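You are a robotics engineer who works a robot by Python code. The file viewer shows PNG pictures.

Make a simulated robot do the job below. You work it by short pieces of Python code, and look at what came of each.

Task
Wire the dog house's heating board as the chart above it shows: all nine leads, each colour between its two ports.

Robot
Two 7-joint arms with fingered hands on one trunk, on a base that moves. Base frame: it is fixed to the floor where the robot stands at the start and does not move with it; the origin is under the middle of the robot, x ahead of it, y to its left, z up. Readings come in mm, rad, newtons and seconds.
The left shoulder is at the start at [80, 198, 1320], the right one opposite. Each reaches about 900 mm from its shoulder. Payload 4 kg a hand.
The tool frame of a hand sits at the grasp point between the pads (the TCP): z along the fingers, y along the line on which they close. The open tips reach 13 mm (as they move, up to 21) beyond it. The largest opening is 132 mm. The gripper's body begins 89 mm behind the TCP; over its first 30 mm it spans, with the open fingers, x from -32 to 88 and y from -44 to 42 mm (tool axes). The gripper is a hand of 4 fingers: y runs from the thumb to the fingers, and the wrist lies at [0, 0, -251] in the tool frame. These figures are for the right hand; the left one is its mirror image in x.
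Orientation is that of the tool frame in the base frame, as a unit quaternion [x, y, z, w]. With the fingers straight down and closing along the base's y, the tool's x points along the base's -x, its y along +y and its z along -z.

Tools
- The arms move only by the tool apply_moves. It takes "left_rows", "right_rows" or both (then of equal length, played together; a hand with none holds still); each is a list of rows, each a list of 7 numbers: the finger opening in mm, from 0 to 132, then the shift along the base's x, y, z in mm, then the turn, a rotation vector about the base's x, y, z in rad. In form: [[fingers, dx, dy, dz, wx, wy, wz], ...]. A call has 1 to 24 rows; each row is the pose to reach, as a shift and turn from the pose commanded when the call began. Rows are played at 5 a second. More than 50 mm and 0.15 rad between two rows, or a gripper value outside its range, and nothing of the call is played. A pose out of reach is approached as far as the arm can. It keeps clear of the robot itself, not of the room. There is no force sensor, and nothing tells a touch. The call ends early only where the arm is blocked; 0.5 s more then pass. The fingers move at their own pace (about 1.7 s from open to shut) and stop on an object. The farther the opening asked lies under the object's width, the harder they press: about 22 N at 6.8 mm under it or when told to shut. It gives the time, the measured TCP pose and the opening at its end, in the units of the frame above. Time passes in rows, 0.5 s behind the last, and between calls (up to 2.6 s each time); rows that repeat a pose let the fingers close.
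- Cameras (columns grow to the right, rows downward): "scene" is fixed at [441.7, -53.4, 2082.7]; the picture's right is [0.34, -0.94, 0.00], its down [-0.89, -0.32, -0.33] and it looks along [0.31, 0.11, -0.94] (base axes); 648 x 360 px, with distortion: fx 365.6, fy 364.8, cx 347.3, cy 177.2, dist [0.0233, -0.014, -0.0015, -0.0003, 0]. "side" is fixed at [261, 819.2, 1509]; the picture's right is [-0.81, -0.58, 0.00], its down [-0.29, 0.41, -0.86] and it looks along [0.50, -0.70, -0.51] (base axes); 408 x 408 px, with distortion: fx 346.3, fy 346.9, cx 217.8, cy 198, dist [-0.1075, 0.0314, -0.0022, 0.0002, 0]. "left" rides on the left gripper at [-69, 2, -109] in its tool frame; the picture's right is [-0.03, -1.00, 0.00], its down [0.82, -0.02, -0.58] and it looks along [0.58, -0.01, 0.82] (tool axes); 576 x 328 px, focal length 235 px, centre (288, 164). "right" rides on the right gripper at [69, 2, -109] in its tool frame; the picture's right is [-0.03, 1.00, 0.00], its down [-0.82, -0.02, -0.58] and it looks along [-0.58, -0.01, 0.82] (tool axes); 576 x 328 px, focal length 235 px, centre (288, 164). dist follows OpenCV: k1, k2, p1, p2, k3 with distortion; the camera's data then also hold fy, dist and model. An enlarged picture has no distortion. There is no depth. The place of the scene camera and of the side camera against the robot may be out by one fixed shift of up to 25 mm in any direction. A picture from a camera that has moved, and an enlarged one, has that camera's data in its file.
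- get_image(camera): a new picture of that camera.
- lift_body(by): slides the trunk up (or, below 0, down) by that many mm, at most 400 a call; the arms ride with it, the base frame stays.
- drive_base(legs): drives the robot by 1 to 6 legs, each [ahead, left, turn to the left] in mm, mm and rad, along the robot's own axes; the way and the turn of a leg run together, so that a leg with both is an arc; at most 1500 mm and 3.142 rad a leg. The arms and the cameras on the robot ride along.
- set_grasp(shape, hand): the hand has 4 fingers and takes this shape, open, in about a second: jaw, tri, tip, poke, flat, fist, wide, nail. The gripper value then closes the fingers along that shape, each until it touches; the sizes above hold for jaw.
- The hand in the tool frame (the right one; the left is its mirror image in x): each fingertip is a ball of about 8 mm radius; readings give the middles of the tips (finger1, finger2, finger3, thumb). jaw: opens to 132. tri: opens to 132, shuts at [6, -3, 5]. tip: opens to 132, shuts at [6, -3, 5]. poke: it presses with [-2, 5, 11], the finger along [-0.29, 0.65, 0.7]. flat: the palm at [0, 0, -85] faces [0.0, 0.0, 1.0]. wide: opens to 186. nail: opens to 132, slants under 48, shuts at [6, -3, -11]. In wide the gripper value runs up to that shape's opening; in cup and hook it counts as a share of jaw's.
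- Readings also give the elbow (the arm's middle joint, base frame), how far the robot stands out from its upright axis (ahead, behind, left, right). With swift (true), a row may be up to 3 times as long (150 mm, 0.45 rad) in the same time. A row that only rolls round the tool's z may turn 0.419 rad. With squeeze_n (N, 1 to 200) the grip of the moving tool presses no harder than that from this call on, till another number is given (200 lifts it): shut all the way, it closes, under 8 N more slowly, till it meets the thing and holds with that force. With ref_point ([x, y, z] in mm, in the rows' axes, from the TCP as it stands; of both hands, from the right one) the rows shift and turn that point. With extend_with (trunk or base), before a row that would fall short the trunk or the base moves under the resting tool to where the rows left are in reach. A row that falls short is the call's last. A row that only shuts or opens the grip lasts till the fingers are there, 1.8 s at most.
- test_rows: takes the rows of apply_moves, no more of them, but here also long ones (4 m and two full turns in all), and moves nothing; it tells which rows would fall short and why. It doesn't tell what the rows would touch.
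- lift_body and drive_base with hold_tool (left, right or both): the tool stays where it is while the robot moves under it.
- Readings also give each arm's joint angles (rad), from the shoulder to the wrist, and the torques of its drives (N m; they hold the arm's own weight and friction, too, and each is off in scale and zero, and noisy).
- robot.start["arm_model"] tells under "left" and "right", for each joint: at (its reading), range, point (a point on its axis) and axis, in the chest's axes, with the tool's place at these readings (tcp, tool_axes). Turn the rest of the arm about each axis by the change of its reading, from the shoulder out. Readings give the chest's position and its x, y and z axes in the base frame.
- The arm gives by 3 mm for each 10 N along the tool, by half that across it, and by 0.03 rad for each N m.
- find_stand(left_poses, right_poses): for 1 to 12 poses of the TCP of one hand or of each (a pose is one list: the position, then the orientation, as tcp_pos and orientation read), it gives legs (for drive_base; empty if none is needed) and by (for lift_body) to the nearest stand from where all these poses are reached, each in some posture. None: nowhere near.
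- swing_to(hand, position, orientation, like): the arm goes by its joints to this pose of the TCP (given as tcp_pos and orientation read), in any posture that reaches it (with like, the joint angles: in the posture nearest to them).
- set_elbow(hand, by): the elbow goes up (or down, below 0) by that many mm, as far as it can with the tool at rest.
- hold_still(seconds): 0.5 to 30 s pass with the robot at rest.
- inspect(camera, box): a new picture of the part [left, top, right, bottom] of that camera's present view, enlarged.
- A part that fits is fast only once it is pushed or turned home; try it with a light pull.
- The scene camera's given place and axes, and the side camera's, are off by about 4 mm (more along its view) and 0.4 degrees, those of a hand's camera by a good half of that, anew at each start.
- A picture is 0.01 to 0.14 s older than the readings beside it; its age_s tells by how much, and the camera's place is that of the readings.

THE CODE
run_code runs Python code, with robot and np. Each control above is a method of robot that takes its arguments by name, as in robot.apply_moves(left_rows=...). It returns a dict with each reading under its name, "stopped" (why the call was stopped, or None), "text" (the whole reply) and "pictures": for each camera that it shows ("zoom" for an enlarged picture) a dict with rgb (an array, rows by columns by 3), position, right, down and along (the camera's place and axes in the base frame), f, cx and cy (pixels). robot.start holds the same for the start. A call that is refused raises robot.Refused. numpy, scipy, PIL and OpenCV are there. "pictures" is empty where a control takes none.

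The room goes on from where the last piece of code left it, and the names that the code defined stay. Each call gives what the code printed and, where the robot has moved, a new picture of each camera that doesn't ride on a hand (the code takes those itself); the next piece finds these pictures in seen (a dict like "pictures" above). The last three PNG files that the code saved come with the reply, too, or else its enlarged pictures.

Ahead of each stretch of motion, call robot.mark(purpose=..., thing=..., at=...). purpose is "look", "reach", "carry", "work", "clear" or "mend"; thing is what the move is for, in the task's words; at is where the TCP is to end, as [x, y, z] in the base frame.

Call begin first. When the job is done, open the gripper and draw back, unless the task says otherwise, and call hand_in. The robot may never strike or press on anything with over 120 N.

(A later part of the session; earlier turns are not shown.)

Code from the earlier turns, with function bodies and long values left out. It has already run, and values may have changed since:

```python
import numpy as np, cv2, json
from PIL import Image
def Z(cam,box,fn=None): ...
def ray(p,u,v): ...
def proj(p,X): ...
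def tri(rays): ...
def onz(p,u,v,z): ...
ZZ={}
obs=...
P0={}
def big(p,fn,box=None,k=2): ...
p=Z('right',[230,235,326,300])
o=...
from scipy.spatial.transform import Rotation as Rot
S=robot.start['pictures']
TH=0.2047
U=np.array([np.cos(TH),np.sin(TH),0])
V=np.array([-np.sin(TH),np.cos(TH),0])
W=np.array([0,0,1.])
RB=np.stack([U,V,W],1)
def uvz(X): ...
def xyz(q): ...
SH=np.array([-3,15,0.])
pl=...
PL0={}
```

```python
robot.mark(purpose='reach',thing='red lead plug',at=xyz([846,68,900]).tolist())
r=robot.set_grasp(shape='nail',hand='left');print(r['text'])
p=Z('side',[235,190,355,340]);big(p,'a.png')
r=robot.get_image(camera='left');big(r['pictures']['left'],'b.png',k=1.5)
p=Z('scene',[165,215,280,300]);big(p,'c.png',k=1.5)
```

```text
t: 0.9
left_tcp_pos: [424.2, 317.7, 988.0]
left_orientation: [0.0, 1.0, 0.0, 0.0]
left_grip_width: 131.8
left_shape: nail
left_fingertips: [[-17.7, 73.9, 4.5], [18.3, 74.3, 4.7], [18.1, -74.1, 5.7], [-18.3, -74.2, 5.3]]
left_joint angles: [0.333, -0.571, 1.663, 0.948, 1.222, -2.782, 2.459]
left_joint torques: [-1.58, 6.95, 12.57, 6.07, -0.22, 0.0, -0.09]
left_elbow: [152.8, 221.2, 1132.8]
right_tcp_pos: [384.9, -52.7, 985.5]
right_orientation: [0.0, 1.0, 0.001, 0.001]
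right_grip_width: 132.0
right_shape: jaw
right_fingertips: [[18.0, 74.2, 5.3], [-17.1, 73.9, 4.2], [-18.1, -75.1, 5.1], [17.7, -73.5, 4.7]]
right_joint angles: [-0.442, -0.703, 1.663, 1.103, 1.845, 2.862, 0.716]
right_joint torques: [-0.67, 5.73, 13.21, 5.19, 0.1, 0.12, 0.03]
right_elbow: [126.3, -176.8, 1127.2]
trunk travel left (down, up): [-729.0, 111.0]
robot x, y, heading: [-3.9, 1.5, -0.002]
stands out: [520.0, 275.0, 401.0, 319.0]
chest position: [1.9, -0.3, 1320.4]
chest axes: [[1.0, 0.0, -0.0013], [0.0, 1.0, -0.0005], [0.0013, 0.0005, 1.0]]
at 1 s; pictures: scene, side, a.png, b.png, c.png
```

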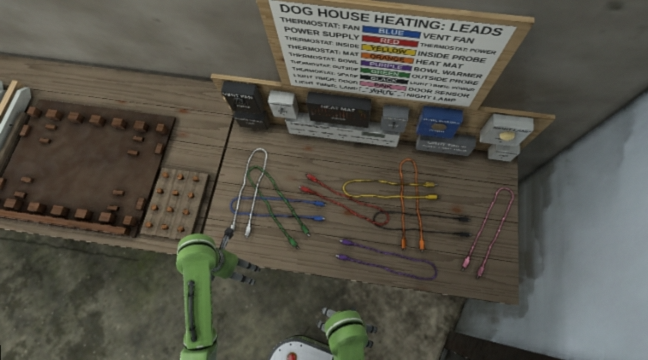

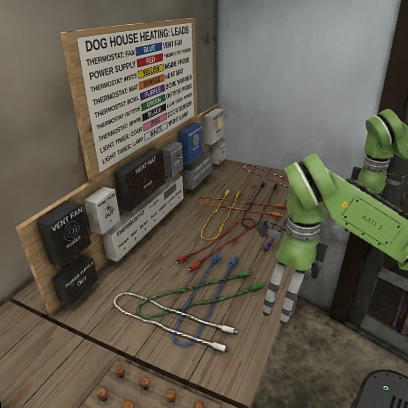

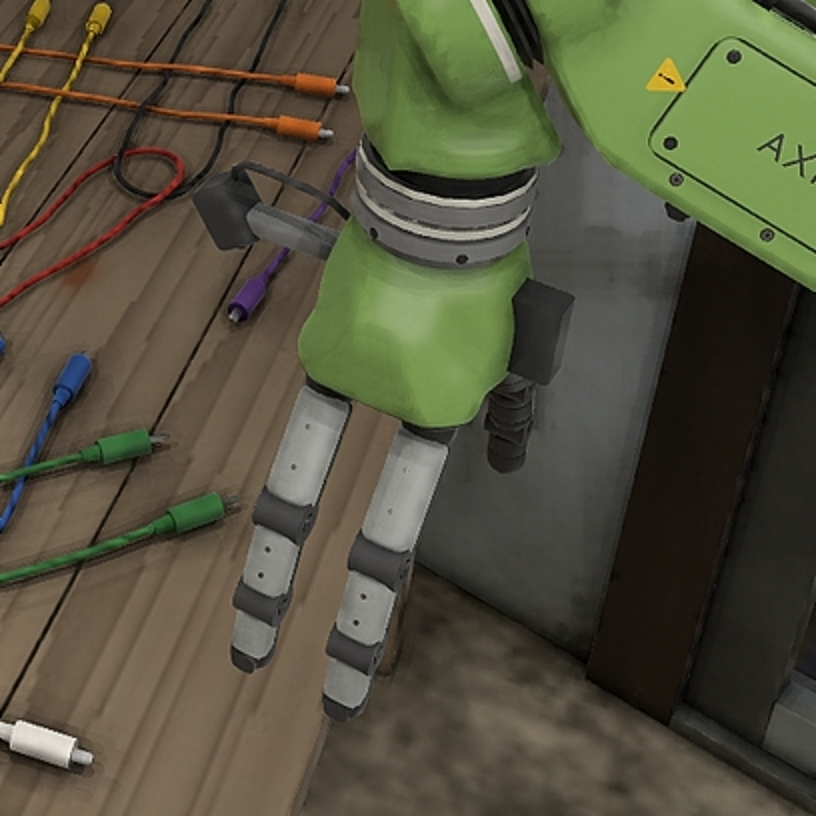

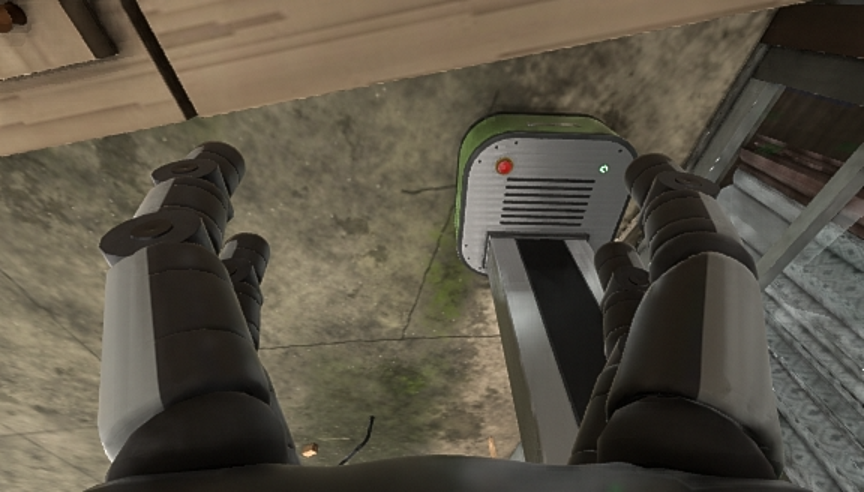

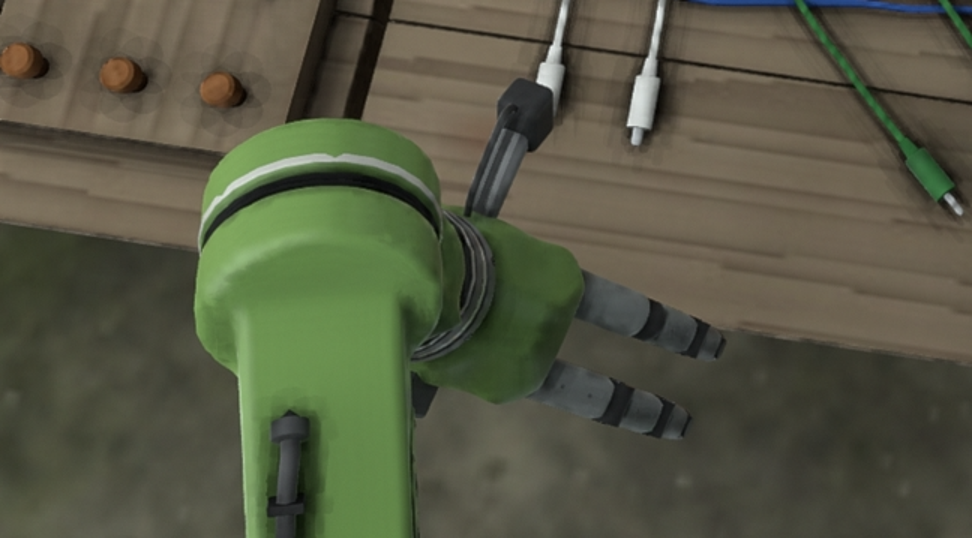

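```python
from scipy.optimize import least_squares
AM=robot.start['arm_model']
def fk(hand,q,full=False):
    m=AM[hand];R=np.eye(3);t=np.zeros(3);pts=[];axs=[]
    for i in range(7):
        a=np.array(m['axis'][i]);a=a/np.linalg.norm(a);p=np.array(m['point'][i])
        pts.append(R@p+t);axs.append(R@a)
        Ri=Rot.from_rotvec(a*(q[i]-m['at'][i])).as_matrix()
        t=R@(p-Ri@p)+t;R=R@Ri
    T=R@np.array(m['tcp'])+t;RT=R@np.array(m['tool_axes']).T
    return (T,RT,np.array(pts),np.array(axs)) if full else (T,RT)
def ik_step(hand,q,T,RT,iters=40):
    m=AM[hand];lo,hi=np.array(m['range']).T;q=np.clip(np.array(q,float),lo,hi)
    for it in range(iters):
        t,R,pts,axs=fk(hand,q,True)
        e=np.r_[(T-t)/300,Rot.from_matrix(RT@R.T).as_rotvec()]
        if np.linalg.norm(e)<1e-3: break
        J=np.vstack([np.cross(axs,t-pts).T/300,axs.T])
        free=np.ones(7,bool)
        for _ in range(3):
            Jf=J*free
            dq=Jf.T@np.linalg.solve(Jf@Jf.T+1e-3*np.eye(6),e)
            bad=((q<=lo+1e-6)&(dq<0))|((q>=hi-1e-6)&(dq>0))
            if not bad.any():break
            free&=~bad
        s=np.abs(dq).max()
        if s>0.3:dq*=0.3/s
        q=np.clip(q+dq,lo,hi)
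    return q,np.linalg.norm(e)
for nm,uv in dict(w1=(1040,365),w2=(1130,300),w3=(1290,180),w4=(935,600),w5=(905,665),w6=(1290,715)).items():
    print(nm,uvz(onz(S['scene'],uv[0]/2,uv[1]/2,0)+SH).round())
for nm,uv in dict(w1=(745,740),w2=(828,805),w3=(1000,880)).items():
    print(nm,uvz(onz(S['side'],uv[0]/2.5,uv[1]/2.5,0)+SH).round())
p=Z('scene',[228,140,300,200]);big(p,'a.png',k=1.5)
p=Z('side',[105,270,185,335]);big(p,'b.png',k=2)
```

```text
w1 [ 1264. -1051.     0.]
w2 [ 1517. -1326.     0.]
w3 [ 2023. -1862.     0.]
w4 [ 547. -763.    0.]
w5 [ 373. -690.    0.]
w6 [  395. -1667.     0.]
w1 [ 571. -739.    0.]
w2 [ 359. -619.    0.]
w3 [   1. -555.   -0.]
at 1 s; pictures: a.png, b.png
```

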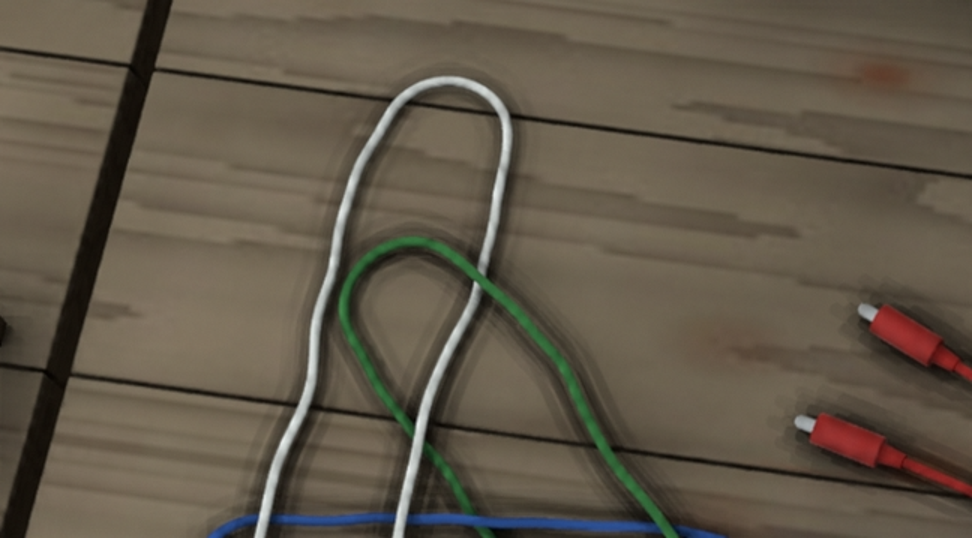

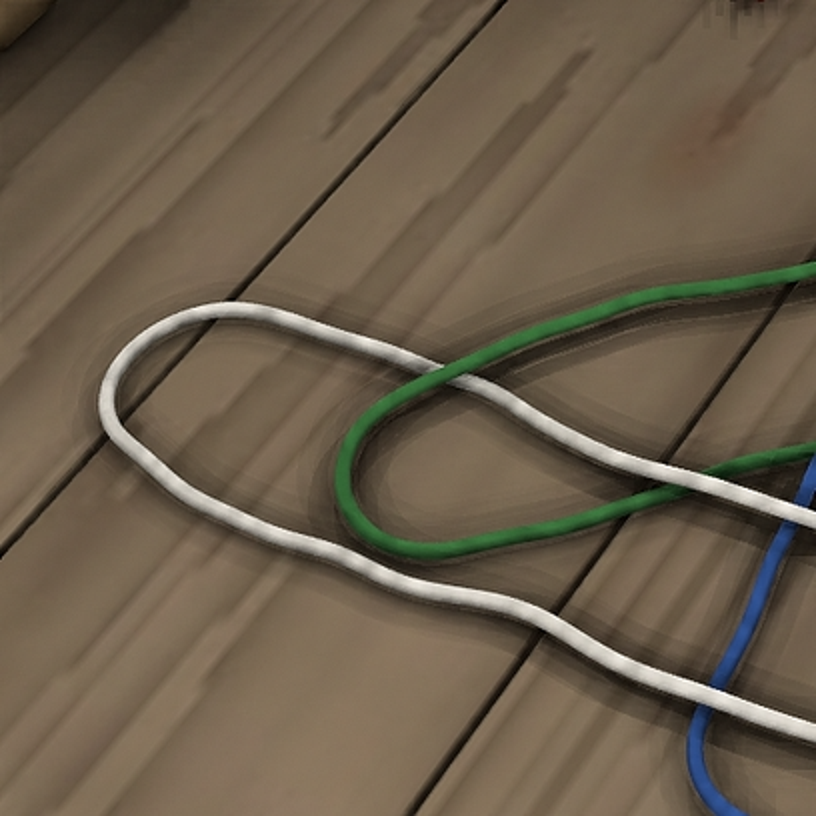

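```python
def Rtool(hand,yaw,tilt,camfront=True):
    # yaw: plug direction in board frame; tilt: fingers lean from vertical toward the plug's tip
    f=np.cos(yaw)*U+np.sin(yaw)*V
    z=np.sin(tilt)*f-np.cos(tilt)*W
    fr=np.cos(tilt)*f+np.sin(tilt)*W
    s=(1 if hand=='right' else -1)*(1 if camfront else -1)
    x=s*fr;y=np.cross(z,x)
    return np.stack([x,y,z],1)
rng=np.random.default_rng(0)
def reach(hand,stand,T,RT,n=8):
    c=xyz(stand);Tc=RB.T@(T-c);Rc=RB.T@RT
    lo,hi=np.array(AM[hand]['range']).T
    for i in range(n):
        q0=np.array(AM[hand]['at']) if i==0 else rng.uniform(lo*0.8,hi*0.8)
        q,e=ik_step(hand,q0,Tc,Rc,60)
        if e<2e-3:return q
    return None
PU={k:uvz(P0[k]+SH) for k in P0}
for stand in ([300,-150,1320],[340,-150,1320],[340,-150,1260]):
    print(stand)
    for hand in('left','right'):
        ok=[k for k in PU if reach(hand,stand,xyz(PU[k]-[10,0,0]),Rtool(hand,0,np.radians(35)),4) is not None]
        ok2=[k for k in PL0 if reach(hand,stand,xyz(PL0[k][0]),Rtool(hand,PL0[k][1],np.radians(35)),4) is not None]
        print(' ',hand,ok,ok2)
```

```text
[300, -150, 1320]
  left ['fan', 'psu', 'inprobe', 't_power', 't_mat', 't_bowl', 't_fan', 't_inside', 't_outside', 't_spare', 'mat', 'outprobe', 'bowl'] ['white2', 'blue1', 'blue2', 'green1', 'green2', 'red1', 'red2', 'yellow1', 'yellow2', 'black1', 'black2', 'orange1', 'orange2', 'purple1']
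  right ['t_fan', 't_inside', 't_outside', 't_spare', 'mat', 'outprobe', 'bowl', 'l_power', 'l_lamp', 'lamp', 'door'] ['red1', 'red2', 'yellow1', 'yellow2', 'black1', 'black2', 'orange1', 'orange2', 'pink1', 'pink2', 'purple1', 'purple2']
[340, -150, 1320]
  left ['fan', 'psu', 'inprobe', 't_power', 't_mat', 't_bowl', 't_fan', 't_inside', 't_outside', 't_spare', 'mat', 'outprobe', 'bowl', 'l_power'] ['white2', 'blue1', 'blue2', 'green1', 'green2', 'red1', 'red2', 'yellow1', 'yellow2', 'black1', 'black2', 'orange1', 'orange2', 'purple2']
  right ['t_bowl', 't_fan', 't_inside', 't_spare', 'mat', 'outprobe', 'bowl', 'l_power', 'l_lamp', 'l_door', 'lamp', 'door'] ['blue2', 'red2', 'yellow1', 'yellow2', 'black1', 'black2', 'orange1', 'orange2', 'pink1', 'pink2', 'purple2']
[340, -150, 1260]
  left ['fan', 'psu', 'inprobe', 't_power', 't_mat', 't_bowl', 't_fan', 't_inside', 't_outside', 't_spare', 'mat', 'outprobe', 'bowl', 'l_power'] ['white2', 'blue1', 'blue2', 'red1', 'red2', 'yellow1', 'yellow2', 'black1', 'black2', 'orange1', 'orange2', 'purple1']
  right ['t_mat', 't_bowl', 't_fan', 't_inside', 't_outside', 't_spare', 'mat', 'outprobe', 'bowl', 'l_power', 'l_lamp', 'l_door', 'door'] ['blue2', 'red1', 'red2', 'yellow1', 'yellow2', 'black1', 'black2', 'pink2', 'purple1', 'purple2']
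at 1 s; pictures: none, as the robot has not moved
```

```python
LOG=[]
def keep(r):
    global ST
    ST=r;LOG.append({k:v for k,v in r.items() if k not in('pictures','text')});return r
robot.mark(purpose='reach',thing='heating board and its leads',at=xyz([724,167,988]).tolist())
r=keep(robot.drive_base(legs=[[317,-121,0.2067]]));print(r['text'])
print(uvz(r['chest position']))
r=robot.get_image(camera='right');ZZ['R2']=r['pictures']['right'];big(ZZ['R2'],'a.png',k=1.5)
r=robot.get_image(camera='left');ZZ['L2']=r['pictures']['left'];big(ZZ['L2'],'b.png',k=1.5)
```

```text
t: 3.4
left_tcp_pos: [677.9, 308.5, 988.0]
left_orientation: [-0.102, 0.995, 0.0, 0.0]
left_grip_width: 131.8
left_shape: nail
left_fingertips: [[-17.7, 73.9, 4.5], [18.3, 74.3, 4.7], [18.1, -74.1, 5.7], [-18.3, -74.2, 5.3]]
left_joint angles: [0.335, -0.574, 1.665, 0.949, 1.222, -2.782, 2.459]
left_joint torques: [-1.86, 7.02, 12.71, 6.23, -0.25, 0.12, -0.1]
left_elbow: [431.5, 155.6, 1132.1]
right_tcp_pos: [713.4, -63.3, 986.3]
right_orientation: [-0.101, 0.995, 0.001, 0.002]
right_grip_width: 132.0
right_shape: jaw
right_fingertips: [[18.0, 74.2, 5.3], [-17.1, 73.9, 4.2], [-18.1, -75.1, 5.1], [17.7, -73.5, 4.7]]
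right_joint angles: [-0.443, -0.707, 1.665, 1.105, 1.845, 2.862, 0.717]
right_joint torques: [-0.08, 6.12, 13.07, 4.86, 0.17, 0.07, -0.02]
right_elbow: [487.1, -235.5, 1127.0]
trunk travel left (down, up): [-729.0, 111.0]
robot x, y, heading: [326.4, -85.6, 0.203]
stands out: [517.0, 275.0, 401.0, 319.0]
chest position: [326.7, -86.5, 1319.6]
chest axes: [[0.9797, 0.2005, 0.0008], [-0.2005, 0.9797, -0.001], [-0.001, 0.0008, 1.0]]
[ 302.29600896 -151.1034843  1319.6       ]
at 3 s; pictures: scene, side, a.png, b.png
```

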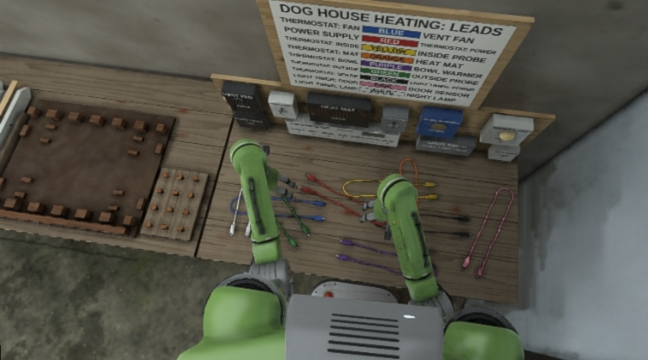

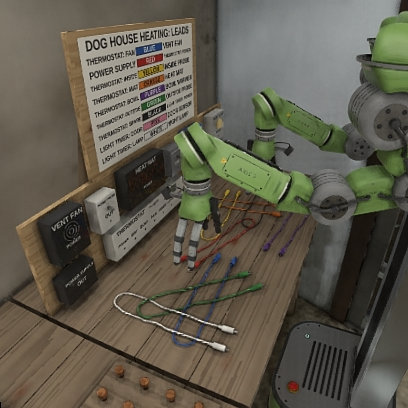

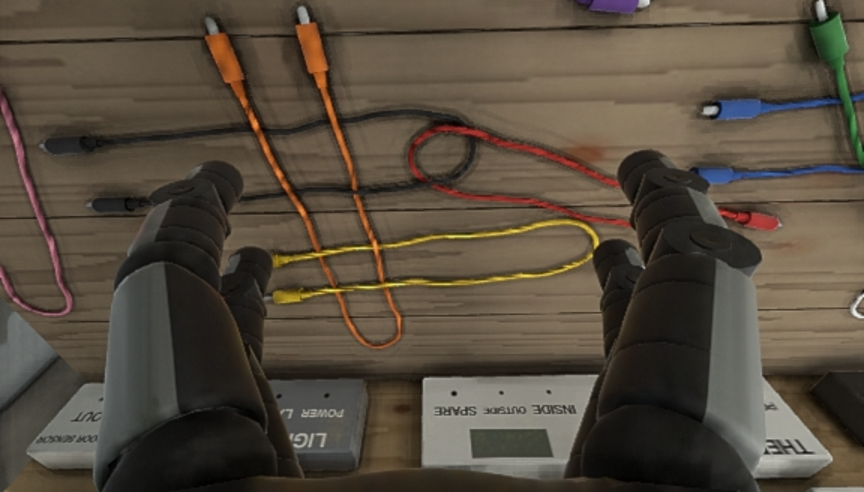

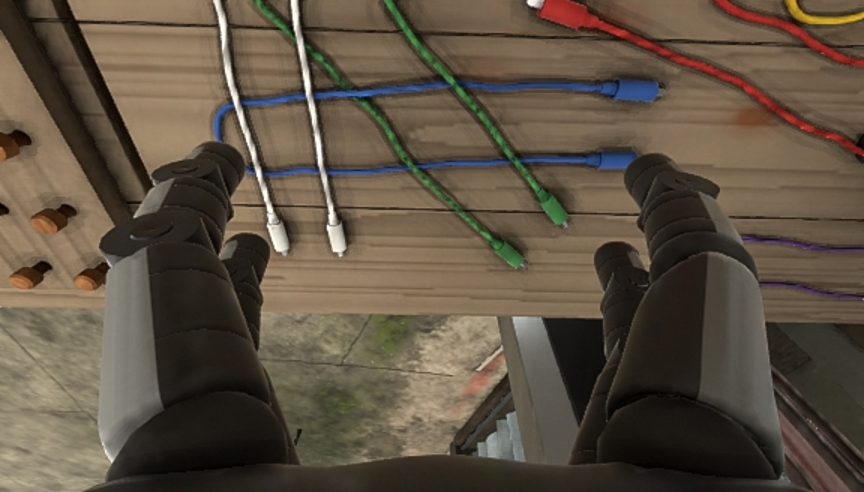

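```python
ZZ['R2a']=Z('right',[270,235,400,309]);ZZ['R2b']=Z('right',[120,0,250,74]);ZZ['R2c']=Z('right',[446,0,576,74]);ZZ['R2d']=Z('right',[446,60,576,160]);ZZ['R2e']=Z('right',[10,80,140,154]);ZZ['R2f']=Z('right',[160,160,290,280])
ZZ['L2a']=Z('left',[160,120,290,194]);ZZ['L2b']=Z('left',[310,115,440,189]);ZZ['L2c']=Z('left',[335,0,465,120])
ZZ['S2a']=Z('scene',[218,195,326,255])
CMD={h:(np.array(ST[h+'_tcp_pos']),Rot.from_quat(ST[h+'_orientation']).as_matrix()) for h in('left','right')}
d=xyz([60,-80,-50])
rows=[[32]+(d*s).tolist()+[0,0,0.3*s] for s in (0.08,0.25,0.45,0.65,0.82,0.95,1)]
robot.mark(purpose='reach',thing='red lead plug',at=(CMD['left'][0]+d).tolist())
r=keep(robot.apply_moves(left_rows=rows));print(r['text'])
p=Z('side',[150,185,250,290]);big(p,'a.png')
r=robot.get_image(camera='left');big(r['pictures']['left'],'b.png',k=1.5)
p=Z('scene',[260,140,370,220]);big(p,'c.png',k=1.5)
```

```text
t: 5.9
left_tcp_pos: [754.2, 240.7, 938.6]
left_orientation: [-0.249, 0.969, -0.001, 0.002]
left_grip_width: 30.2
left_shape: nail
left_fingertips: [[-18.0, 23.5, -10.5], [17.9, 23.7, -11.0], [17.6, -23.5, -11.2], [-18.0, -23.7, -9.6]]
left_joint angles: [0.098, -0.374, 1.47, 0.829, 0.974, -2.484, 2.745]
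left_joint torques: [-1.82, 8.39, 12.82, 6.48, -0.19, -0.04, -0.07]
left_elbow: [466.8, 153.0, 1118.2]
right_tcp_pos: [716.0, -63.4, 986.4]
right_orientation: [-0.101, 0.995, 0.001, 0.001]
right_grip_width: 132.0
right_shape: jaw
right_fingertips: [[18.0, 74.2, 5.3], [-17.1, 73.9, 4.2], [-18.1, -75.1, 5.1], [17.7, -73.5, 4.7]]
right_joint angles: [-0.442, -0.703, 1.663, 1.105, 1.845, 2.862, 0.717]
right_joint torques: [-0.84, 5.48, 13.33, 5.21, 0.07, 0.15, 0.06]
right_elbow: [485.5, -238.5, 1123.1]
left joints allow a turn about the tool's z of: [5.934, -0.349]
trunk travel left (down, up): [-729.0, 111.0]
robot x, y, heading: [326.6, -85.6, 0.203]
stands out: [576.0, 275.0, 315.0, 319.0]
chest position: [329.8, -88.2, 1320.4]
chest axes: [[0.9797, 0.2004, -0.0016], [-0.2004, 0.9797, -0.0004], [0.0015, 0.0007, 1.0]]
at 6 s; pictures: scene, side, a.png, b.png, c.png
```

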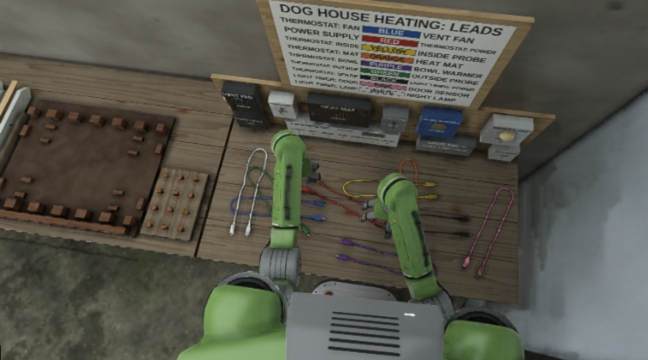

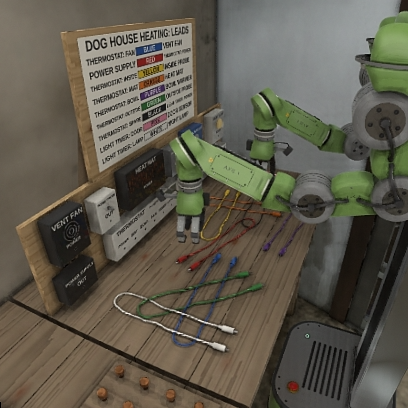

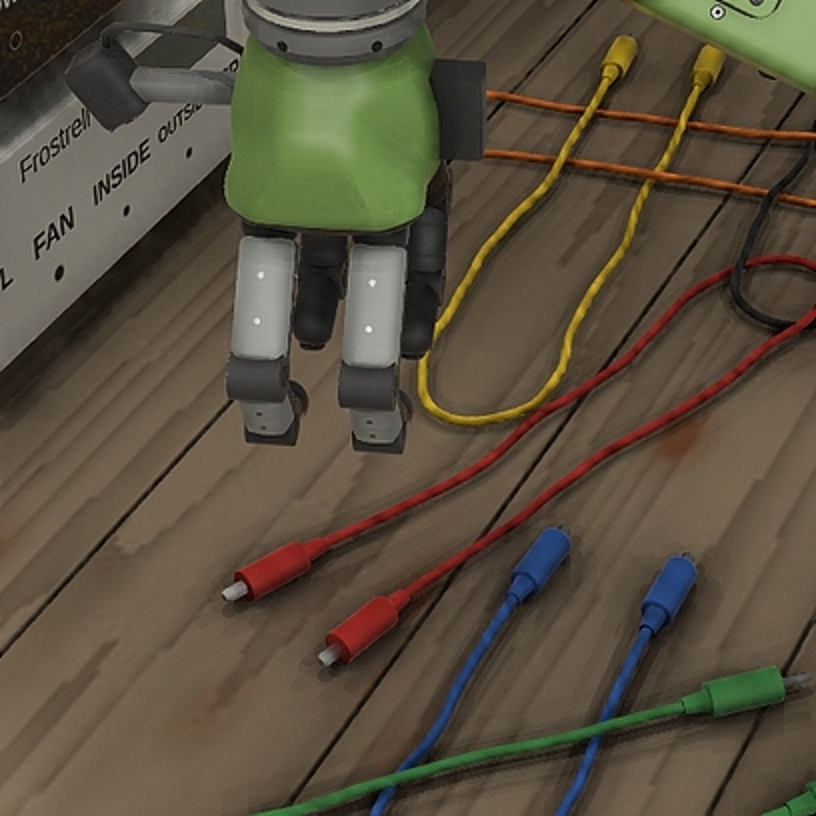

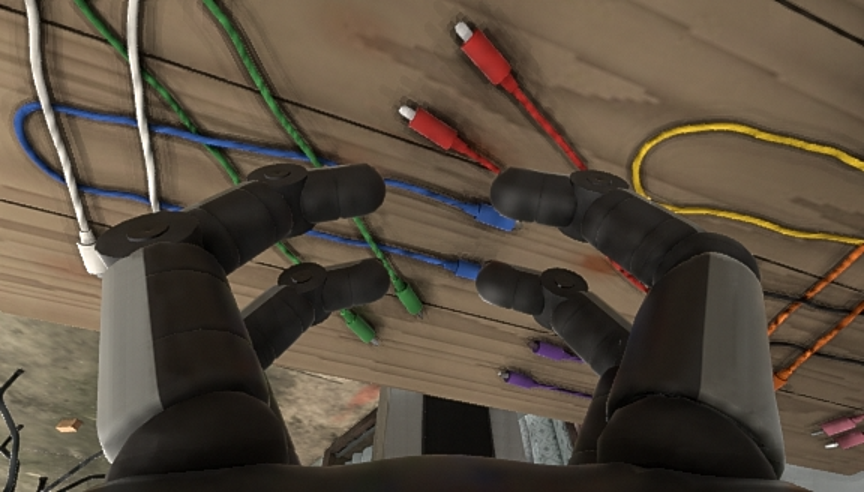

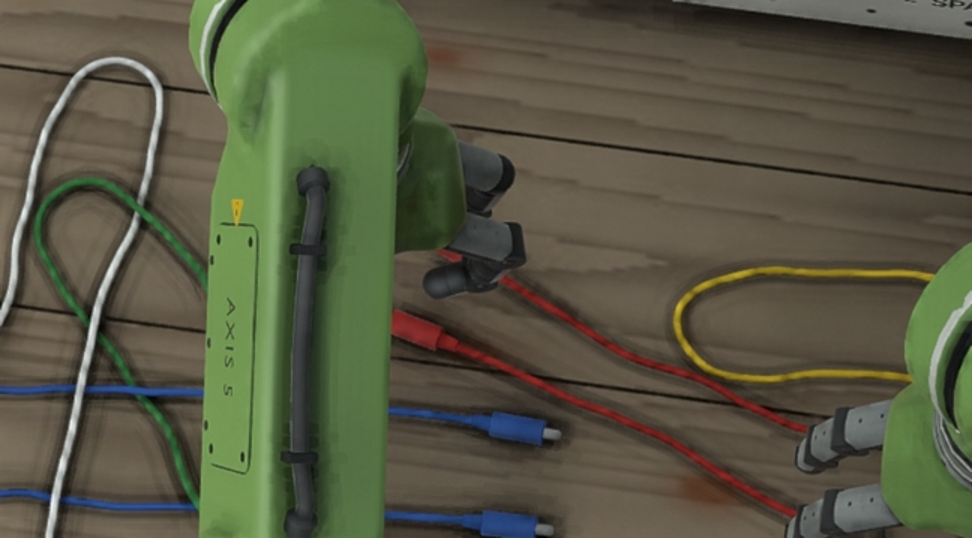

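```python
ZZ['L3']=robot.get_image(camera='left')['pictures']['left']
ZZ['L3a']=Z('left',[250,0,380,120])
p=Z('left',[130,90,420,230]);big(p,'a.png',k=1.7)
ZZ['D3']=p=Z('side',[150,125,260,255]);big(p,'b.png',k=2.2)
T=np.array(ST['left_tcp_pos']);R=Rot.from_quat(ST['left_orientation']).as_matrix()
im=cv2.resize(p['rgb'],None,fx=2.2,fy=2.2,interpolation=cv2.INTER_CUBIC)
for z,rad in ((-89,35),(-119,35),(-138,35),(-181,35),(-215,45),(-251,50)):
    a=np.linspace(0,2*np.pi,60);pts=T+(np.stack([rad*np.cos(a),rad*np.sin(a),z+0*a],1))@R.T-SH
    cv2.polylines(im,[np.int32((proj(p,pts)+.5)*2.2)],True,(255,0,255),1)
for t in ST['left_fingertips']:
    c=(proj(p,T+R@np.array(t)-SH)[0]+.5)*2.2;cv2.circle(im,tuple(np.int32(c)),3,(255,255,0),-1)
Image.fromarray(im).save('b.png')
p=Z('scene',[275,160,335,210]);big(p,'c.png',k=1.5)
```

```text
at 6 s; pictures: a.png, b.png, c.png
```

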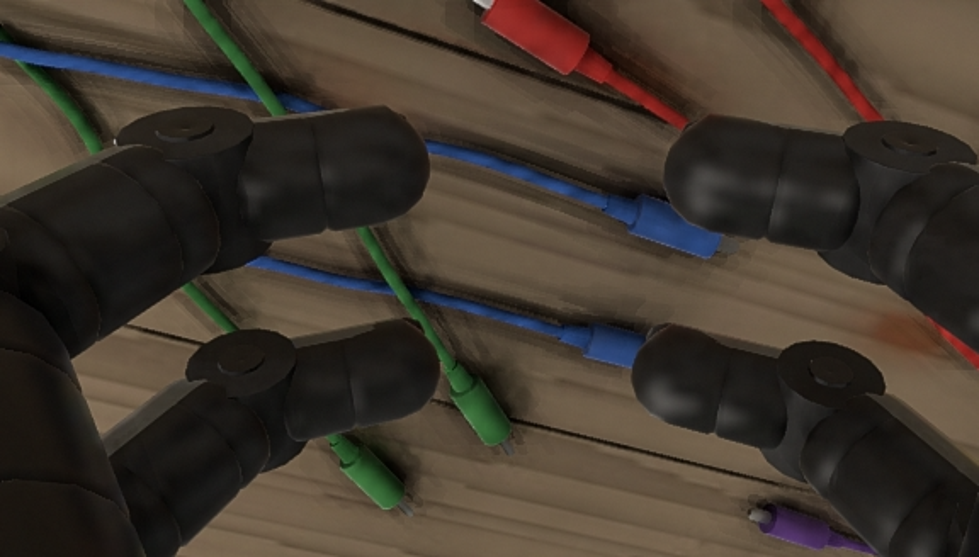

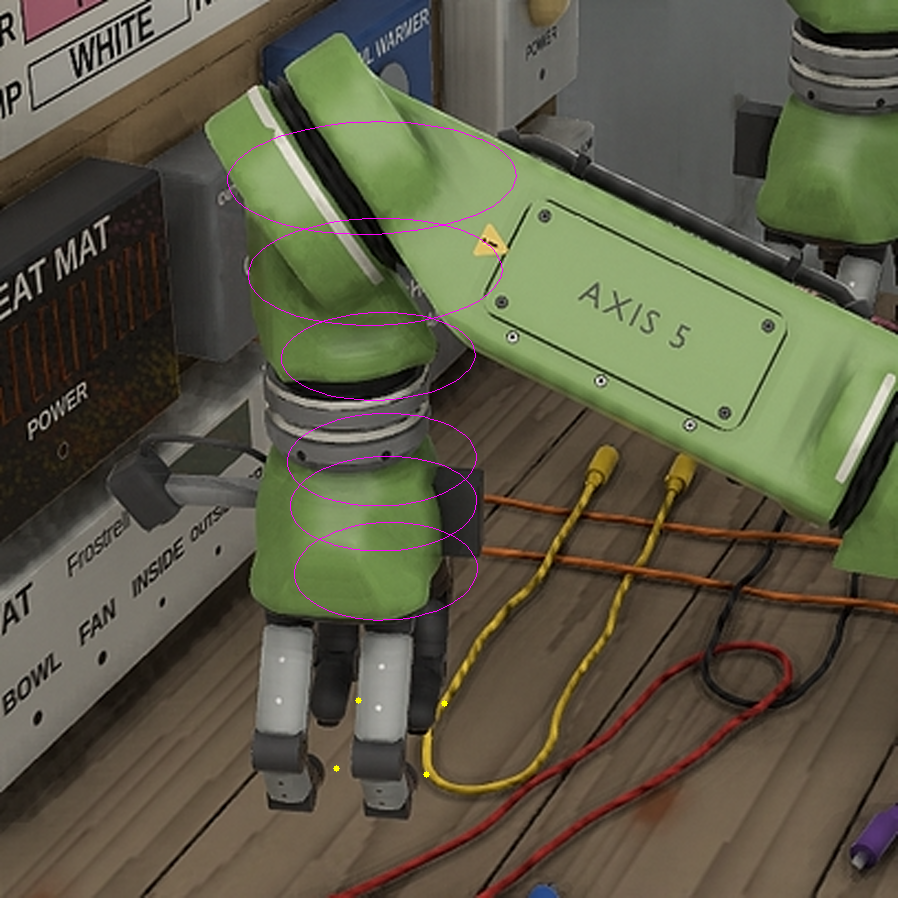

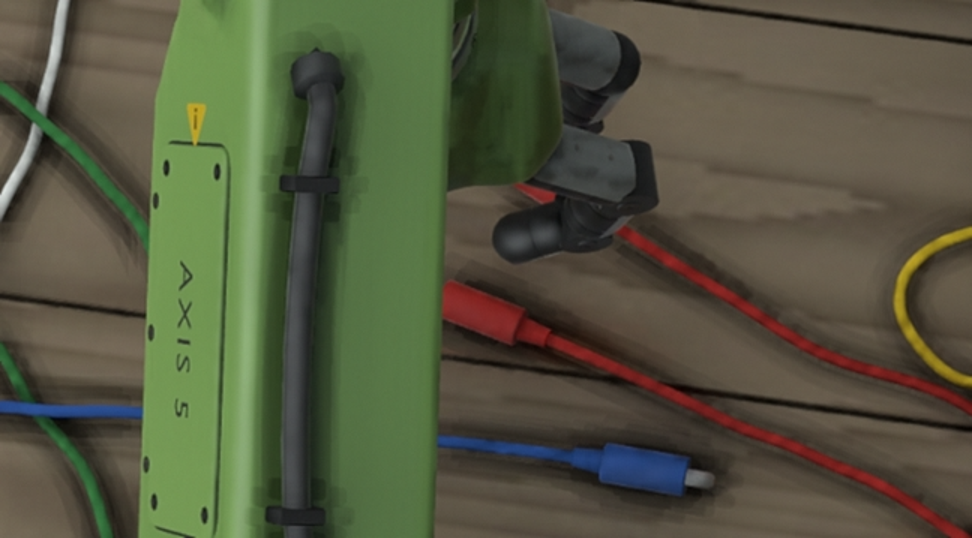

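```python
from scipy import ndimage as ndi
from scipy.spatial import ConvexHull
LB,RBODY=28.0,7.0
PIN={'red':(10,2.75),'blue':(10,2.75),'white':(10,2.75),'black':(10,2.75),'orange':(10,2.75),'purple':(10,2.75),'green':(14,1.75),'yellow':(14,1.75),'pink':(14,1.75)}
def feat(rgb,col):
    a=cv2.GaussianBlur(rgb.astype(np.float32),(0,0),0.8);R,G,B=a[...,0],a[...,1],a[...,2];s=R+G+B+25
    if col=='red':return (R-G)/s
    if col=='orange':return (R-B)/s
    if col=='yellow':return (G-B)/s
    if col=='green':return (G-R)/s
    if col=='blue':return (B-R)/s
    if col=='purple':return (B-G)/s
    if col=='pink':return (R+B-2*G)/s
    if col=='white':return np.minimum(B,140)/300
    if col=='black':return (B-R)/s
def perp(a):
    e1=np.cross(a,W if abs(a[2])<0.9 else U);e1/=np.linalg.norm(e1);return e1,np.cross(a,e1)
ANG=np.linspace(0,2*np.pi,48,endpoint=False)
def cyl(c,a,s0,r0,s1,r1):
    e1,e2=perp(a);ring=np.outer(np.cos(ANG),e1)+np.outer(np.sin(ANG),e2)
    return np.vstack([c+a*s0+r0*ring,c+a*s1+r1*ring])
def hull(p,pts):
    q=proj(p,pts);return q[ConvexHull(q).vertices]
def sdist(H,Q):
    A=H;B=np.roll(H,-1,0);d=B-A;n=np.stack([d[:,1],-d[:,0]],1);n/=np.linalg.norm(n,axis=1)[:,None]+1e-12
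    return ((Q[:,None,:]-A[None])*n[None]).sum(2).max(1)
def samples(H,n):
    B=np.roll(H,-1,0);d=B-H;l=np.linalg.norm(d,axis=1);cs=np.r_[0,np.cumsum(l)]
    t=(np.arange(n)+.5)/n*cs[-1];i=np.searchsorted(cs,t)-1
    P=H[i]+d[i]*((t-cs[i])/l[i])[:,None];N=np.stack([d[i,1],-d[i,0]],1)/l[i][:,None]
    return P,N
def parts(p,c,a,col):
    lp,rp=PIN[col]
    return hull(p,cyl(c,a,-LB/2,RBODY,LB/2,RBODY)),hull(p,cyl(c,a,-LB/2-10,2.8,-LB/2,4.2)),hull(p,cyl(c,a,LB/2,rp,LB/2+lp,rp*.9))
def edges(p,F,c,a,col,rng_mm,occ=None):
    Hb,Hboot,Hpin=parts(p,c,a,col)
    k=p['f']/((c-p['position'])@p['along'])
    P,N=samples(Hb,90)
    ok=(sdist(Hboot,P)>1.0*k)&(sdist(Hpin,P)>1.0*k)
    ts=np.linspace(-rng_mm*k,rng_mm*k,61);out=[]
    h,w=F.shape
    for pp,nn in zip(P[ok],N[ok]):
        Q=pp+ts[:,None]*nn
        if Q[:,0].min()<1 or Q[:,1].min()<1 or Q[:,0].max()>w-2 or Q[:,1].max()>h-2: continue
        v=ndi.map_coordinates(F,[Q[:,1],Q[:,0]],order=1)
        g=-ndi.gaussian_filter1d(v,max(1,0.25*k/(ts[1]-ts[0])),order=1,mode='nearest')
        j=np.argmax(g)
        if j in(0,60):continue
        lo,hi=max(0,j-4),min(61,j+5);wt=np.clip(g[lo:hi]-0.5*g[j],0,None)
        if wt.sum()<=0:continue
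        q=pp+nn*(ts[lo:hi]@wt/wt.sum())
        if occ is not None and occ[int(round(q[1])),int(round(q[0]))]:continue
        out.append((*q,g[j]))
    out=np.array(out).reshape(-1,3)
    if len(out): out=out[out[:,2]>0.3*np.percentile(out[:,2],75)]
    return out[:,:2],k
def axis(yaw,pitch=0): return np.cos(pitch)*(np.cos(yaw)*U+np.sin(yaw)*V)+np.sin(pitch)*W
def fit_table(p,col,c,yaw,rngs=(5,3,1.5,1.2),free_z=False,occ=None):
    F=feat(p['rgb'],col);x=np.r_[c,yaw];z0=c[2]
    for rg in rngs:
        E,k=edges(p,F,x[:3],axis(x[3]),col,rg,occ)
        if len(E)<12:return None
        f=lambda y:np.r_[sdist(hull(p,cyl(y[:3],axis(y[3]),-LB/2,RBODY,LB/2,RBODY)),E)/k,(y[2]-z0)*(0.005 if free_z else 10)]
        s=least_squares(f,x,loss='soft_l1',f_scale=0.3,x_scale=[1,1,1,0.05]);x=s.x
    return x,np.sqrt(np.mean(s.fun**2)),E
def draw(im,p,c,a,col,E=None,k=1,off=(0,0),colr=(0,255,255)):
    for H in parts(p,c,a,col): cv2.polylines(im,[np.int32(((H-off+.5)*k-.5)*16)],True,colr,1,cv2.LINE_AA,4)
    if E is not None:
        for e in E: cv2.circle(im,tuple(np.int32((e-off+.5)*k)),1,(255,0,255),-1)
def crop(p,c,a,col,E=None,size=160,half=28):
    k=p['f']/((c-p['position'])@p['along']);m=proj(p,c)[0];sc=size/(2*half*k);off=m-half*k
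    M=np.array([[sc,0,(-off[0]+.5)*sc-.5],[0,sc,(-off[1]+.5)*sc-.5]]);im=cv2.warpAffine(p['rgb'],M,(size,size),flags=cv2.INTER_CUBIC)
    draw(im,p,c,a,col,E,sc,off);return im
def sheet(ims,fn,n=7):
    h,w=ims[0].shape[:2];rows=(len(ims)+n-1)//n;S_=np.zeros((rows*h,min(n,len(ims))*w,3),np.uint8)
    for i,m in enumerate(ims):S_[i//n*h:i//n*h+h,i%n*w:i%n*w+w]=m
    Image.fromarray(S_).save(fn)
PL0['white1']=(np.array([619,309,819.]),np.radians(-178))
def blobinit(p,col,c,rad=16):
    F=feat(p['rgb'],col);k=p['f']/((c-p['position'])@p['along']);m=proj(p,c)[0]
    G=cv2.GaussianBlur(F,(0,0),5*k);yy,xx=np.mgrid[:F.shape[0],:F.shape[1]]
    G[(xx-m[0])**2+(yy-m[1])**2>(rad*k)**2]=-9
    j=np.unravel_index(np.argmax(G),G.shape);return onz(p,j[1],j[0],c[2])
views={'S2a':['white1','white2'],'sp1':['blue1','blue2','green1','green2'],'sp2':['red1','red2'],'sp3':['yellow1','yellow2'],'sp4':['orange1','orange2','pink1','pink2'],'sp5':['purple1','purple2'],
'dp1':['white1','white2'],'dp2':['red1','red2','blue1','blue2','green1'],'dp3':['yellow1','yellow2','orange1','orange2','purple1'],
'r1':['purple1','purple2','orange1','orange2','yellow1','yellow2'],'R2b':['orange1','orange2'],'R2c':['green1'],'R2d':['blue2','blue1','red1'],'R2f':['yellow1'],
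'L2a':['white1','white2'],'L2b':['green1','green2'],'L2c':['blue1','red2'],'L3a':['red1','red2']}
OBS=[];ims=[]
for v,ks in views.items():
    for kk in ks:
        p=ZZ[v];col=kk[:-1];c=xyz(PL0[kk][0])-(SH if v[0] in 'sSd' else 0)
        c=blobinit(p,col,c,14 if v[0] in 'sSd' else 22)
        f=fit_table(p,col,c,PL0[kk][1],free_z=True)
        if f is None: print(v,kk,'fail');continue
        x,e,E=f;OBS.append((v,kk,proj(p,x[:3])[0],e));ims.append(crop(p,x[:3],axis(x[3]),col,E))
        print(v,kk,uvz(x[:3]).round(1),round(np.degrees(x[3]),1),round(e,2),len(E))
sheet(ims,'a.png')
```

```text
S2a white1 [623.  302.1 783.7] -176.9 0.17 71
S2a white2 [625.1 249.8 773. ] -177.3 0.2 71
sp1 blue1 [746.7   2.6 836. ] -91.5 0.19 71
sp1 blue2 [695.8  -1.1 829.8] -88.2 0.17 71
sp1 green1 [654.2  42.4 813. ] -135.4 0.32 74
sp1 green2 [605.2  77.  794.5] -129.3 0.25 73
sp2 red1 [848.4  54.6 809.1] 64.7 0.39 71
sp2 red2 [807.2  74.2 785.7] 77.1 0.37 71
sp3 yellow1 [ 848.5 -365.1  903.7] -81.9 0.26 73
sp3 yellow2 [ 806.2 -375.5  902.3] -81.7 0.23 73
sp4 orange1 [ 639.8 -297.6  882.4] -174.5 0.25 71
sp4 orange2 [ 641.9 -352.6  898.8] -173.3 0.3 71
sp4 pink1 [ 605.6 -499.5  882.6] 158.2 0.24 73
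sp4 pink2 [ 589.5 -552.   865.9] 158.3 0.34 73
sp5 purple1 [ 623.3 -110.3  848.1] 83.9 0.21 71
sp5 purple2 [ 573.  -104.4  841.6] 84.3 0.21 71
dp1 white1 [634.  262.4 776.7] -177.9 0.16 71
dp1 white2 [633.5 207.2 779.4] -177.9 0.13 70
dp2 red1 [910.6 -47.7 719.4] 65.5 0.33 71
dp2 red2 [856.4 -30.4 718.3] 76.0 0.36 70
dp2 blue1 [771.1 -34.6 783.5] -92.6 0.3 71
dp2 blue2 [715.4 -38.8 783.3] -88.5 0.3 71
dp2 green1 [678.4 -33.  748.2] -137.9 0.32 73
dp3 yellow1 [ 888.9 -401.4  806.4] -76.5 0.49 72
dp3 yellow2 [ 861.9 -464.1  776.2] -81.5 0.35 72
dp3 orange1 [ 657.5 -326.9  805.7] -175.7 0.37 72
dp3 orange2 [ 665.3 -403.7  796.3] -174.4 0.32 72
dp3 purple1 [ 649.3 -185.4  758.1] 83.0 0.36 70
r1 purple1 [646.4 -92.1 804.3] 84.7 0.32 70
r1 purple2 [593.1 -86.  802.2] 83.2 0.28 71
r1 orange1 [ 682.4 -307.2  797.2] -171.0 0.48 68
r1 orange2 [ 682.  -372.4  799.6] -174.7 0.35 67
r1 yellow1 [ 928.2 -390.8  796. ] -90.5 0.45 73
r1 yellow2 [ 839.2 -382.2  817. ] -86.4 0.32 73
R2b orange1 [ 643.6 -296.9  794.9] -175.2 0.31 69
R2b orange2 [ 647.5 -357.3  808.4] -171.8 0.44 71
R2c green1 [647.6  78.7 800.7] -136.9 0.42 70
R2d blue2 [694.6  26.9 809.7] -88.8 0.15 74
R2d blue1 [752.2  35.8 804.5] -92.6 0.2 57
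R2d red1 [683.8 -61.6 774.1] 46.7 0.44 14
R2f yellow1 [ 877.2 -369.6  816.4] -82.9 0.24 75
L2a white1 [600.5 308.4 807.6] -177.2 0.13 66
L2a white2 [600.9 251.7 807.8] -177.7 0.1 67
L2b green1 [636.2  46.4 807.1] -136.6 0.21 72
L2b green2 [580.5  78.8 804.3] -131.4 0.34 74
L2c blue1 [740.9   9.6 811.4] -92.2 0.18 71
L2c red2 [780.   85.7 844. ] 77.8 0.57 53
L3a red1 [834.9  61.3 793. ] 65.4 0.25 69
L3a red2 [779.8  79.4 788.5] 75.9 0.17 69
at 6 s; pictures: a.png
```

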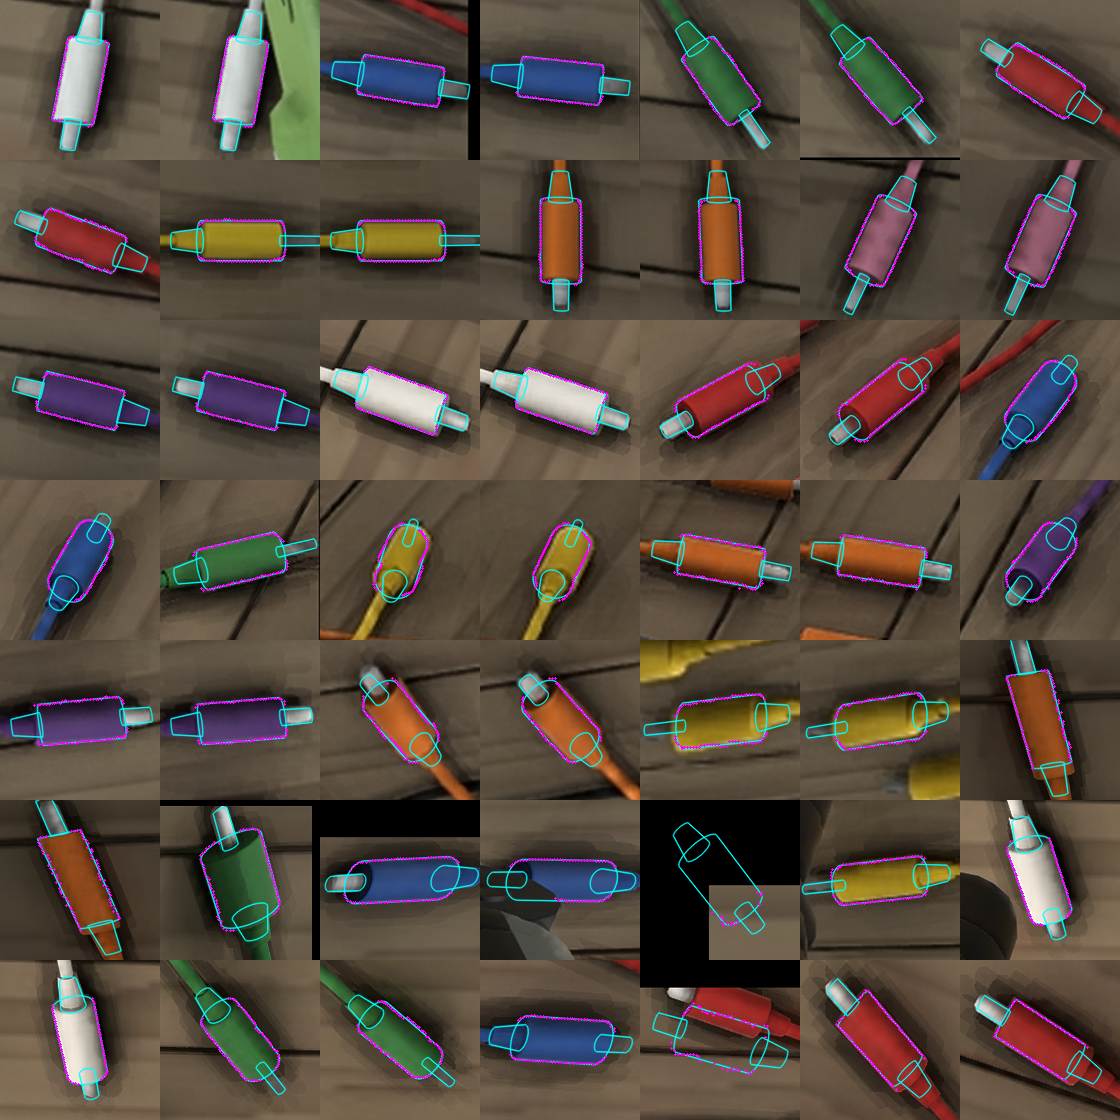

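```python
def holefit(p,uv,X,ring=False,rad=3.0,srch=2.0):
    # centre of a port near pixel uv: dark disc on the upright face (or light ring on a dark one)
    g=cv2.GaussianBlur(p['rgb'].astype(np.float32).mean(2),(0,0),0.7)
    J=(proj(p,np.array([X+V,X+W]))-proj(p,X)).T
    a=np.linspace(0,2*np.pi,32,endpoint=False);C=np.stack([np.cos(a),np.sin(a)],1)@J.T
    def val(c,r):
        Q=c+r*C;return ndi.map_coordinates(g,[Q[:,1],Q[:,0]],order=1,mode='nearest').mean()
    def sc(c):
        if ring: return val(c,rad+0.5)-0.5*(val(c,rad-1.2)+val(c,rad+2))
        return val(c,rad+0.6)+val(c,rad+1.1)-val(c,rad-0.6)-val(c,rad*0.4)
    best=np.array(uv,float)
    for half,n in ((srch,int(srch*2/0.7)+2),(0.7,7),(0.25,6)):
        cs=[best+J@np.array([i,j]) for i in np.linspace(-half,half,n) for j in np.linspace(-half,half,n)]
        s=[sc(c) for c in cs];best=cs[int(np.argmax(s))]
    return best,max(s)
SIG=['inprobe','t_inside','t_outside','outprobe','l_door','door'];RING=['fan','psu','mat']
def hrad(k): return 2.1 if k in SIG else 3.1
POBS=[]
for k,o in obs.items():
    for v,u_,v_ in o:
        c,s=holefit(ZZ[v],(u_,v_),P0[k],k in RING,hrad(k),1.0);POBS.append((v,k,c))
ims=[]
for v,ks in (('R2a',['t_spare','t_outside','t_inside']),('R2f',['l_power'])):
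    for k in ks:
        X=P0[k]+[5,13,-10];c,s=holefit(ZZ[v],proj(ZZ[v],X)[0],X,False,hrad(k),9);POBS.append((v,k,c));print(k,c,proj(ZZ[v],X)[0],s)
        im=ZZ[v]['rgb'].copy();cv2.circle(im,tuple(np.int32(c)),12,(255,0,0),1);ims.append(cv2.resize(im,(576,328)))
sheet(ims,'a.png',2)
bad={('R2d','red1'),('L2c','red2'),('R2d','blue1')}
OB=[(v,k,c) for v,k,c,e in OBS if (v,k) not in bad]
def camof(v): return {'s':'scene','S':'scene','d':'side','D':'side','r':'right','R':'right','L':'left'}[v[0]]
def corr(p,cam,C=None):
    C=CAL if C is None else C
    q=dict(p);M=np.stack([p['right'],p['down'],p['along']],1);c=C[cam]
    q['position']=np.array(p['position'])+M@c[:3]+(C['shift'] if cam in('scene','side') else 0)
    M2=M@Rot.from_rotvec(c[3:]).as_matrix();q['right'],q['down'],q['along']=M2.T
    return q
pk=list(P0);gk=sorted({k for v,k,c in OB})
def unpack(x):
    C={n:x[6*i:6*i+6] for i,n in enumerate(('scene','side','left','right'))};C['shift']=x[24:27]
    P={k:x[27+3*i:30+3*i] for i,k in enumerate(pk)};o=27+3*len(pk)
    zt,u0,sl,z1,z2=x[o:o+5];o+=5
    G={k:np.r_[x[o+2*i:o+2*i+2],zt] for i,k in enumerate(gk)}
    return C,P,G,(zt,u0,sl,z1,z2)
def res(x):
    C,P,G,(zt,u0,sl,z1,z2)=unpack(x);r=[]
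    cs={}
    for lst,D,sg in((POBS,P,0.25),(OB,G,0.4)):
        for v,k,c in lst:
            if v not in cs: cs[v]=corr(ZZ[v],camof(v),C)
            p=cs[v];d=(D[k]-p['position'])@p['along']
            r+=list((proj(p,D[k])[0]-c)*d/p['f']/(sg*(1.5 if camof(v) in('left','right') else 1)))
    for n in('scene','side'): r+=list(C[n][:3]/[3,3,6])+list(C[n][3:]/0.005)
    for n in('left','right'): r+=list(C[n][:3]/[1.8,1.8,3])+list(C[n][3:]/0.003)
    r+=list(C['shift']/14)
    for k in pk:
        q=uvz(P[k]);r+=[(q[0]-u0-sl*q[1])/0.15,(q[2]-(z1 if P0[k][2]<900 else z2))/0.15]
    return np.array(r)
x0=np.r_[np.zeros(24),SH,np.concatenate([P0[k]+SH for k in pk]),810,1002,0,850,972,np.concatenate([xyz(PL0[k][0])[:2] for k in gk])]
s=least_squares(res,x0,loss='soft_l1',x_scale='jac');CAL,PORT,GP,ex=unpack(s.x)
cov=np.linalg.inv(s.jac.T@s.jac);sd=unpack(np.sqrt(np.diag(cov)))
print(np.sqrt(np.mean(s.fun**2)),np.round(ex,4),np.round(sd[3],3))
for k in CAL:print(k,CAL[k].round(4),sd[0][k].round(4))
for k in PORT:print(k,uvz(PORT[k]).round(1))
for k in GP:print(k,uvz(GP[k]).round(1))
print(np.abs(s.fun[:2*(len(POBS)+len(OB))]).reshape(-1,2).max(1).round(1))
```

```text
t_spare [144.40511594 121.02708234] [133.63197406 116.14345909] 148.30017
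t_outside [284.37984038 118.48282264] [266.9670741  114.73344902] 138.50307
t_inside [424.29847662 116.45013989] [401.38865071 113.27859833] 156.54907
l_power [267.93422275 283.0765892 ] [271.58409604 279.79030217] 95.3232
0.5754741201776997 [8.265994e+02 9.883445e+02 4.800000e-03 8.652216e+02 9.850447e+02] [2.047e+00 1.541e+00 2.000e-03 2.107e+00 2.021e+00]
scene [-2.1101e+00 -1.3586e+00  9.4258e+00 -2.1000e-03 -5.9000e-03  4.9000e-03] [3.3659e+00 2.8169e+00 4.3300e+00 1.3000e-03 1.7000e-03 1.5000e-03]
side [ 2.7722e+00 -1.0221e+00  1.9359e+00  4.0000e-04  7.0000e-04 -3.0000e-04] [3.2210e+00 2.9683e+00 4.3371e+00 7.0000e-04 1.4000e-03 1.3000e-03]
left [-6.6860e-01  1.2595e+00  2.9060e-01  3.0000e-04 -4.4000e-03  8.0000e-04] [1.4034 1.7544 1.7472 0.0028 0.0038 0.0022]
right [ 3.1410e-01 -1.9290e-01  1.1732e+00 -2.3000e-03  5.8000e-03  1.1000e-03] [1.5167e+00 1.5191e+00 2.0437e+00 1.7000e-03 2.3000e-03 1.4000e-03]
shift [-5.4433  6.1289 -4.0431] [3.5801 3.623  4.2054]
fan [989.8 301.9 985.1]
psu [989.8 309.5 865.3]
inprobe [989.1 169.4 985. ]
t_power [989.  134.6 865.2]
t_mat [988.7  80.5 865.2]
t_bowl [988.5  26.7 865.2]
t_fan [988.2 -27.4 865.2]
t_inside [988.  -81.4 865.2]
t_outside [ 987.7 -135.4  865.2]
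t_spare [ 987.4 -189.3  865.2]
mat [988.3 -15.6 985. ]
outprobe [ 987.4 -195.5  985. ]
bowl [ 986.7 -335.5  985. ]
l_power [ 986.8 -335.1  865.2]
l_lamp [ 986.5 -390.1  865.2]
l_door [ 986.2 -445.1  865.2]
lamp [ 985.7 -545.3  985.1]
door [ 985.5 -594.9  865.2]
blue1 [742.3  19.6 826.6]
blue2 [690.3  15.4 826.6]
green1 [645.4  56.  826.6]
green2 [595.6  87.5 826.6]
orange1 [ 642.8 -285.3  826.6]
orange2 [ 647.3 -345.3  826.6]
pink1 [ 607.  -493.7  826.6]
pink2 [ 587.8 -542.   826.6]
purple1 [621.  -92.  826.6]
purple2 [569.6 -86.4 826.6]
red1 [835.5  67.6 826.6]
red2 [788.4  83.4 826.6]
white1 [612.1 301.7 826.6]
white2 [612.4 248.5 826.6]
yellow1 [ 866.5 -359.7  826.6]
yellow2 [ 822.1 -370.1  826.6]
[0.4 0.4 0.2 0.4 0.1 0.1 0.1 0.1 0.2 0.3 0.2 0.2 0.1 0.2 0.  0.2 0.3 0.2
 0.2 0.1 0.1 0.1 0.2 0.1 0.1 0.2 0.4 0.2 0.2 0.2 0.4 0.1 0.2 0.3 0.3 0.
 0.1 0.2 0.2 0.6 0.2 0.2 0.4 0.1 1.8 0.1 1.2 1.5 0.6 1.9 0.4 2.  0.  0.
 0.5 0.2 0.4 0.5 0.6 0.3 0.2 0.7 3.3 0.9 1.5 0.8 0.4 0.2 0.7 0.4 2.6 0.5
 1.1 0.3 1.8 1.  0.3 0.6 1.8 0.6 0.5 0.3 0.2 0.3 0.5 1. ]
at 6 s; pictures: a.png
```

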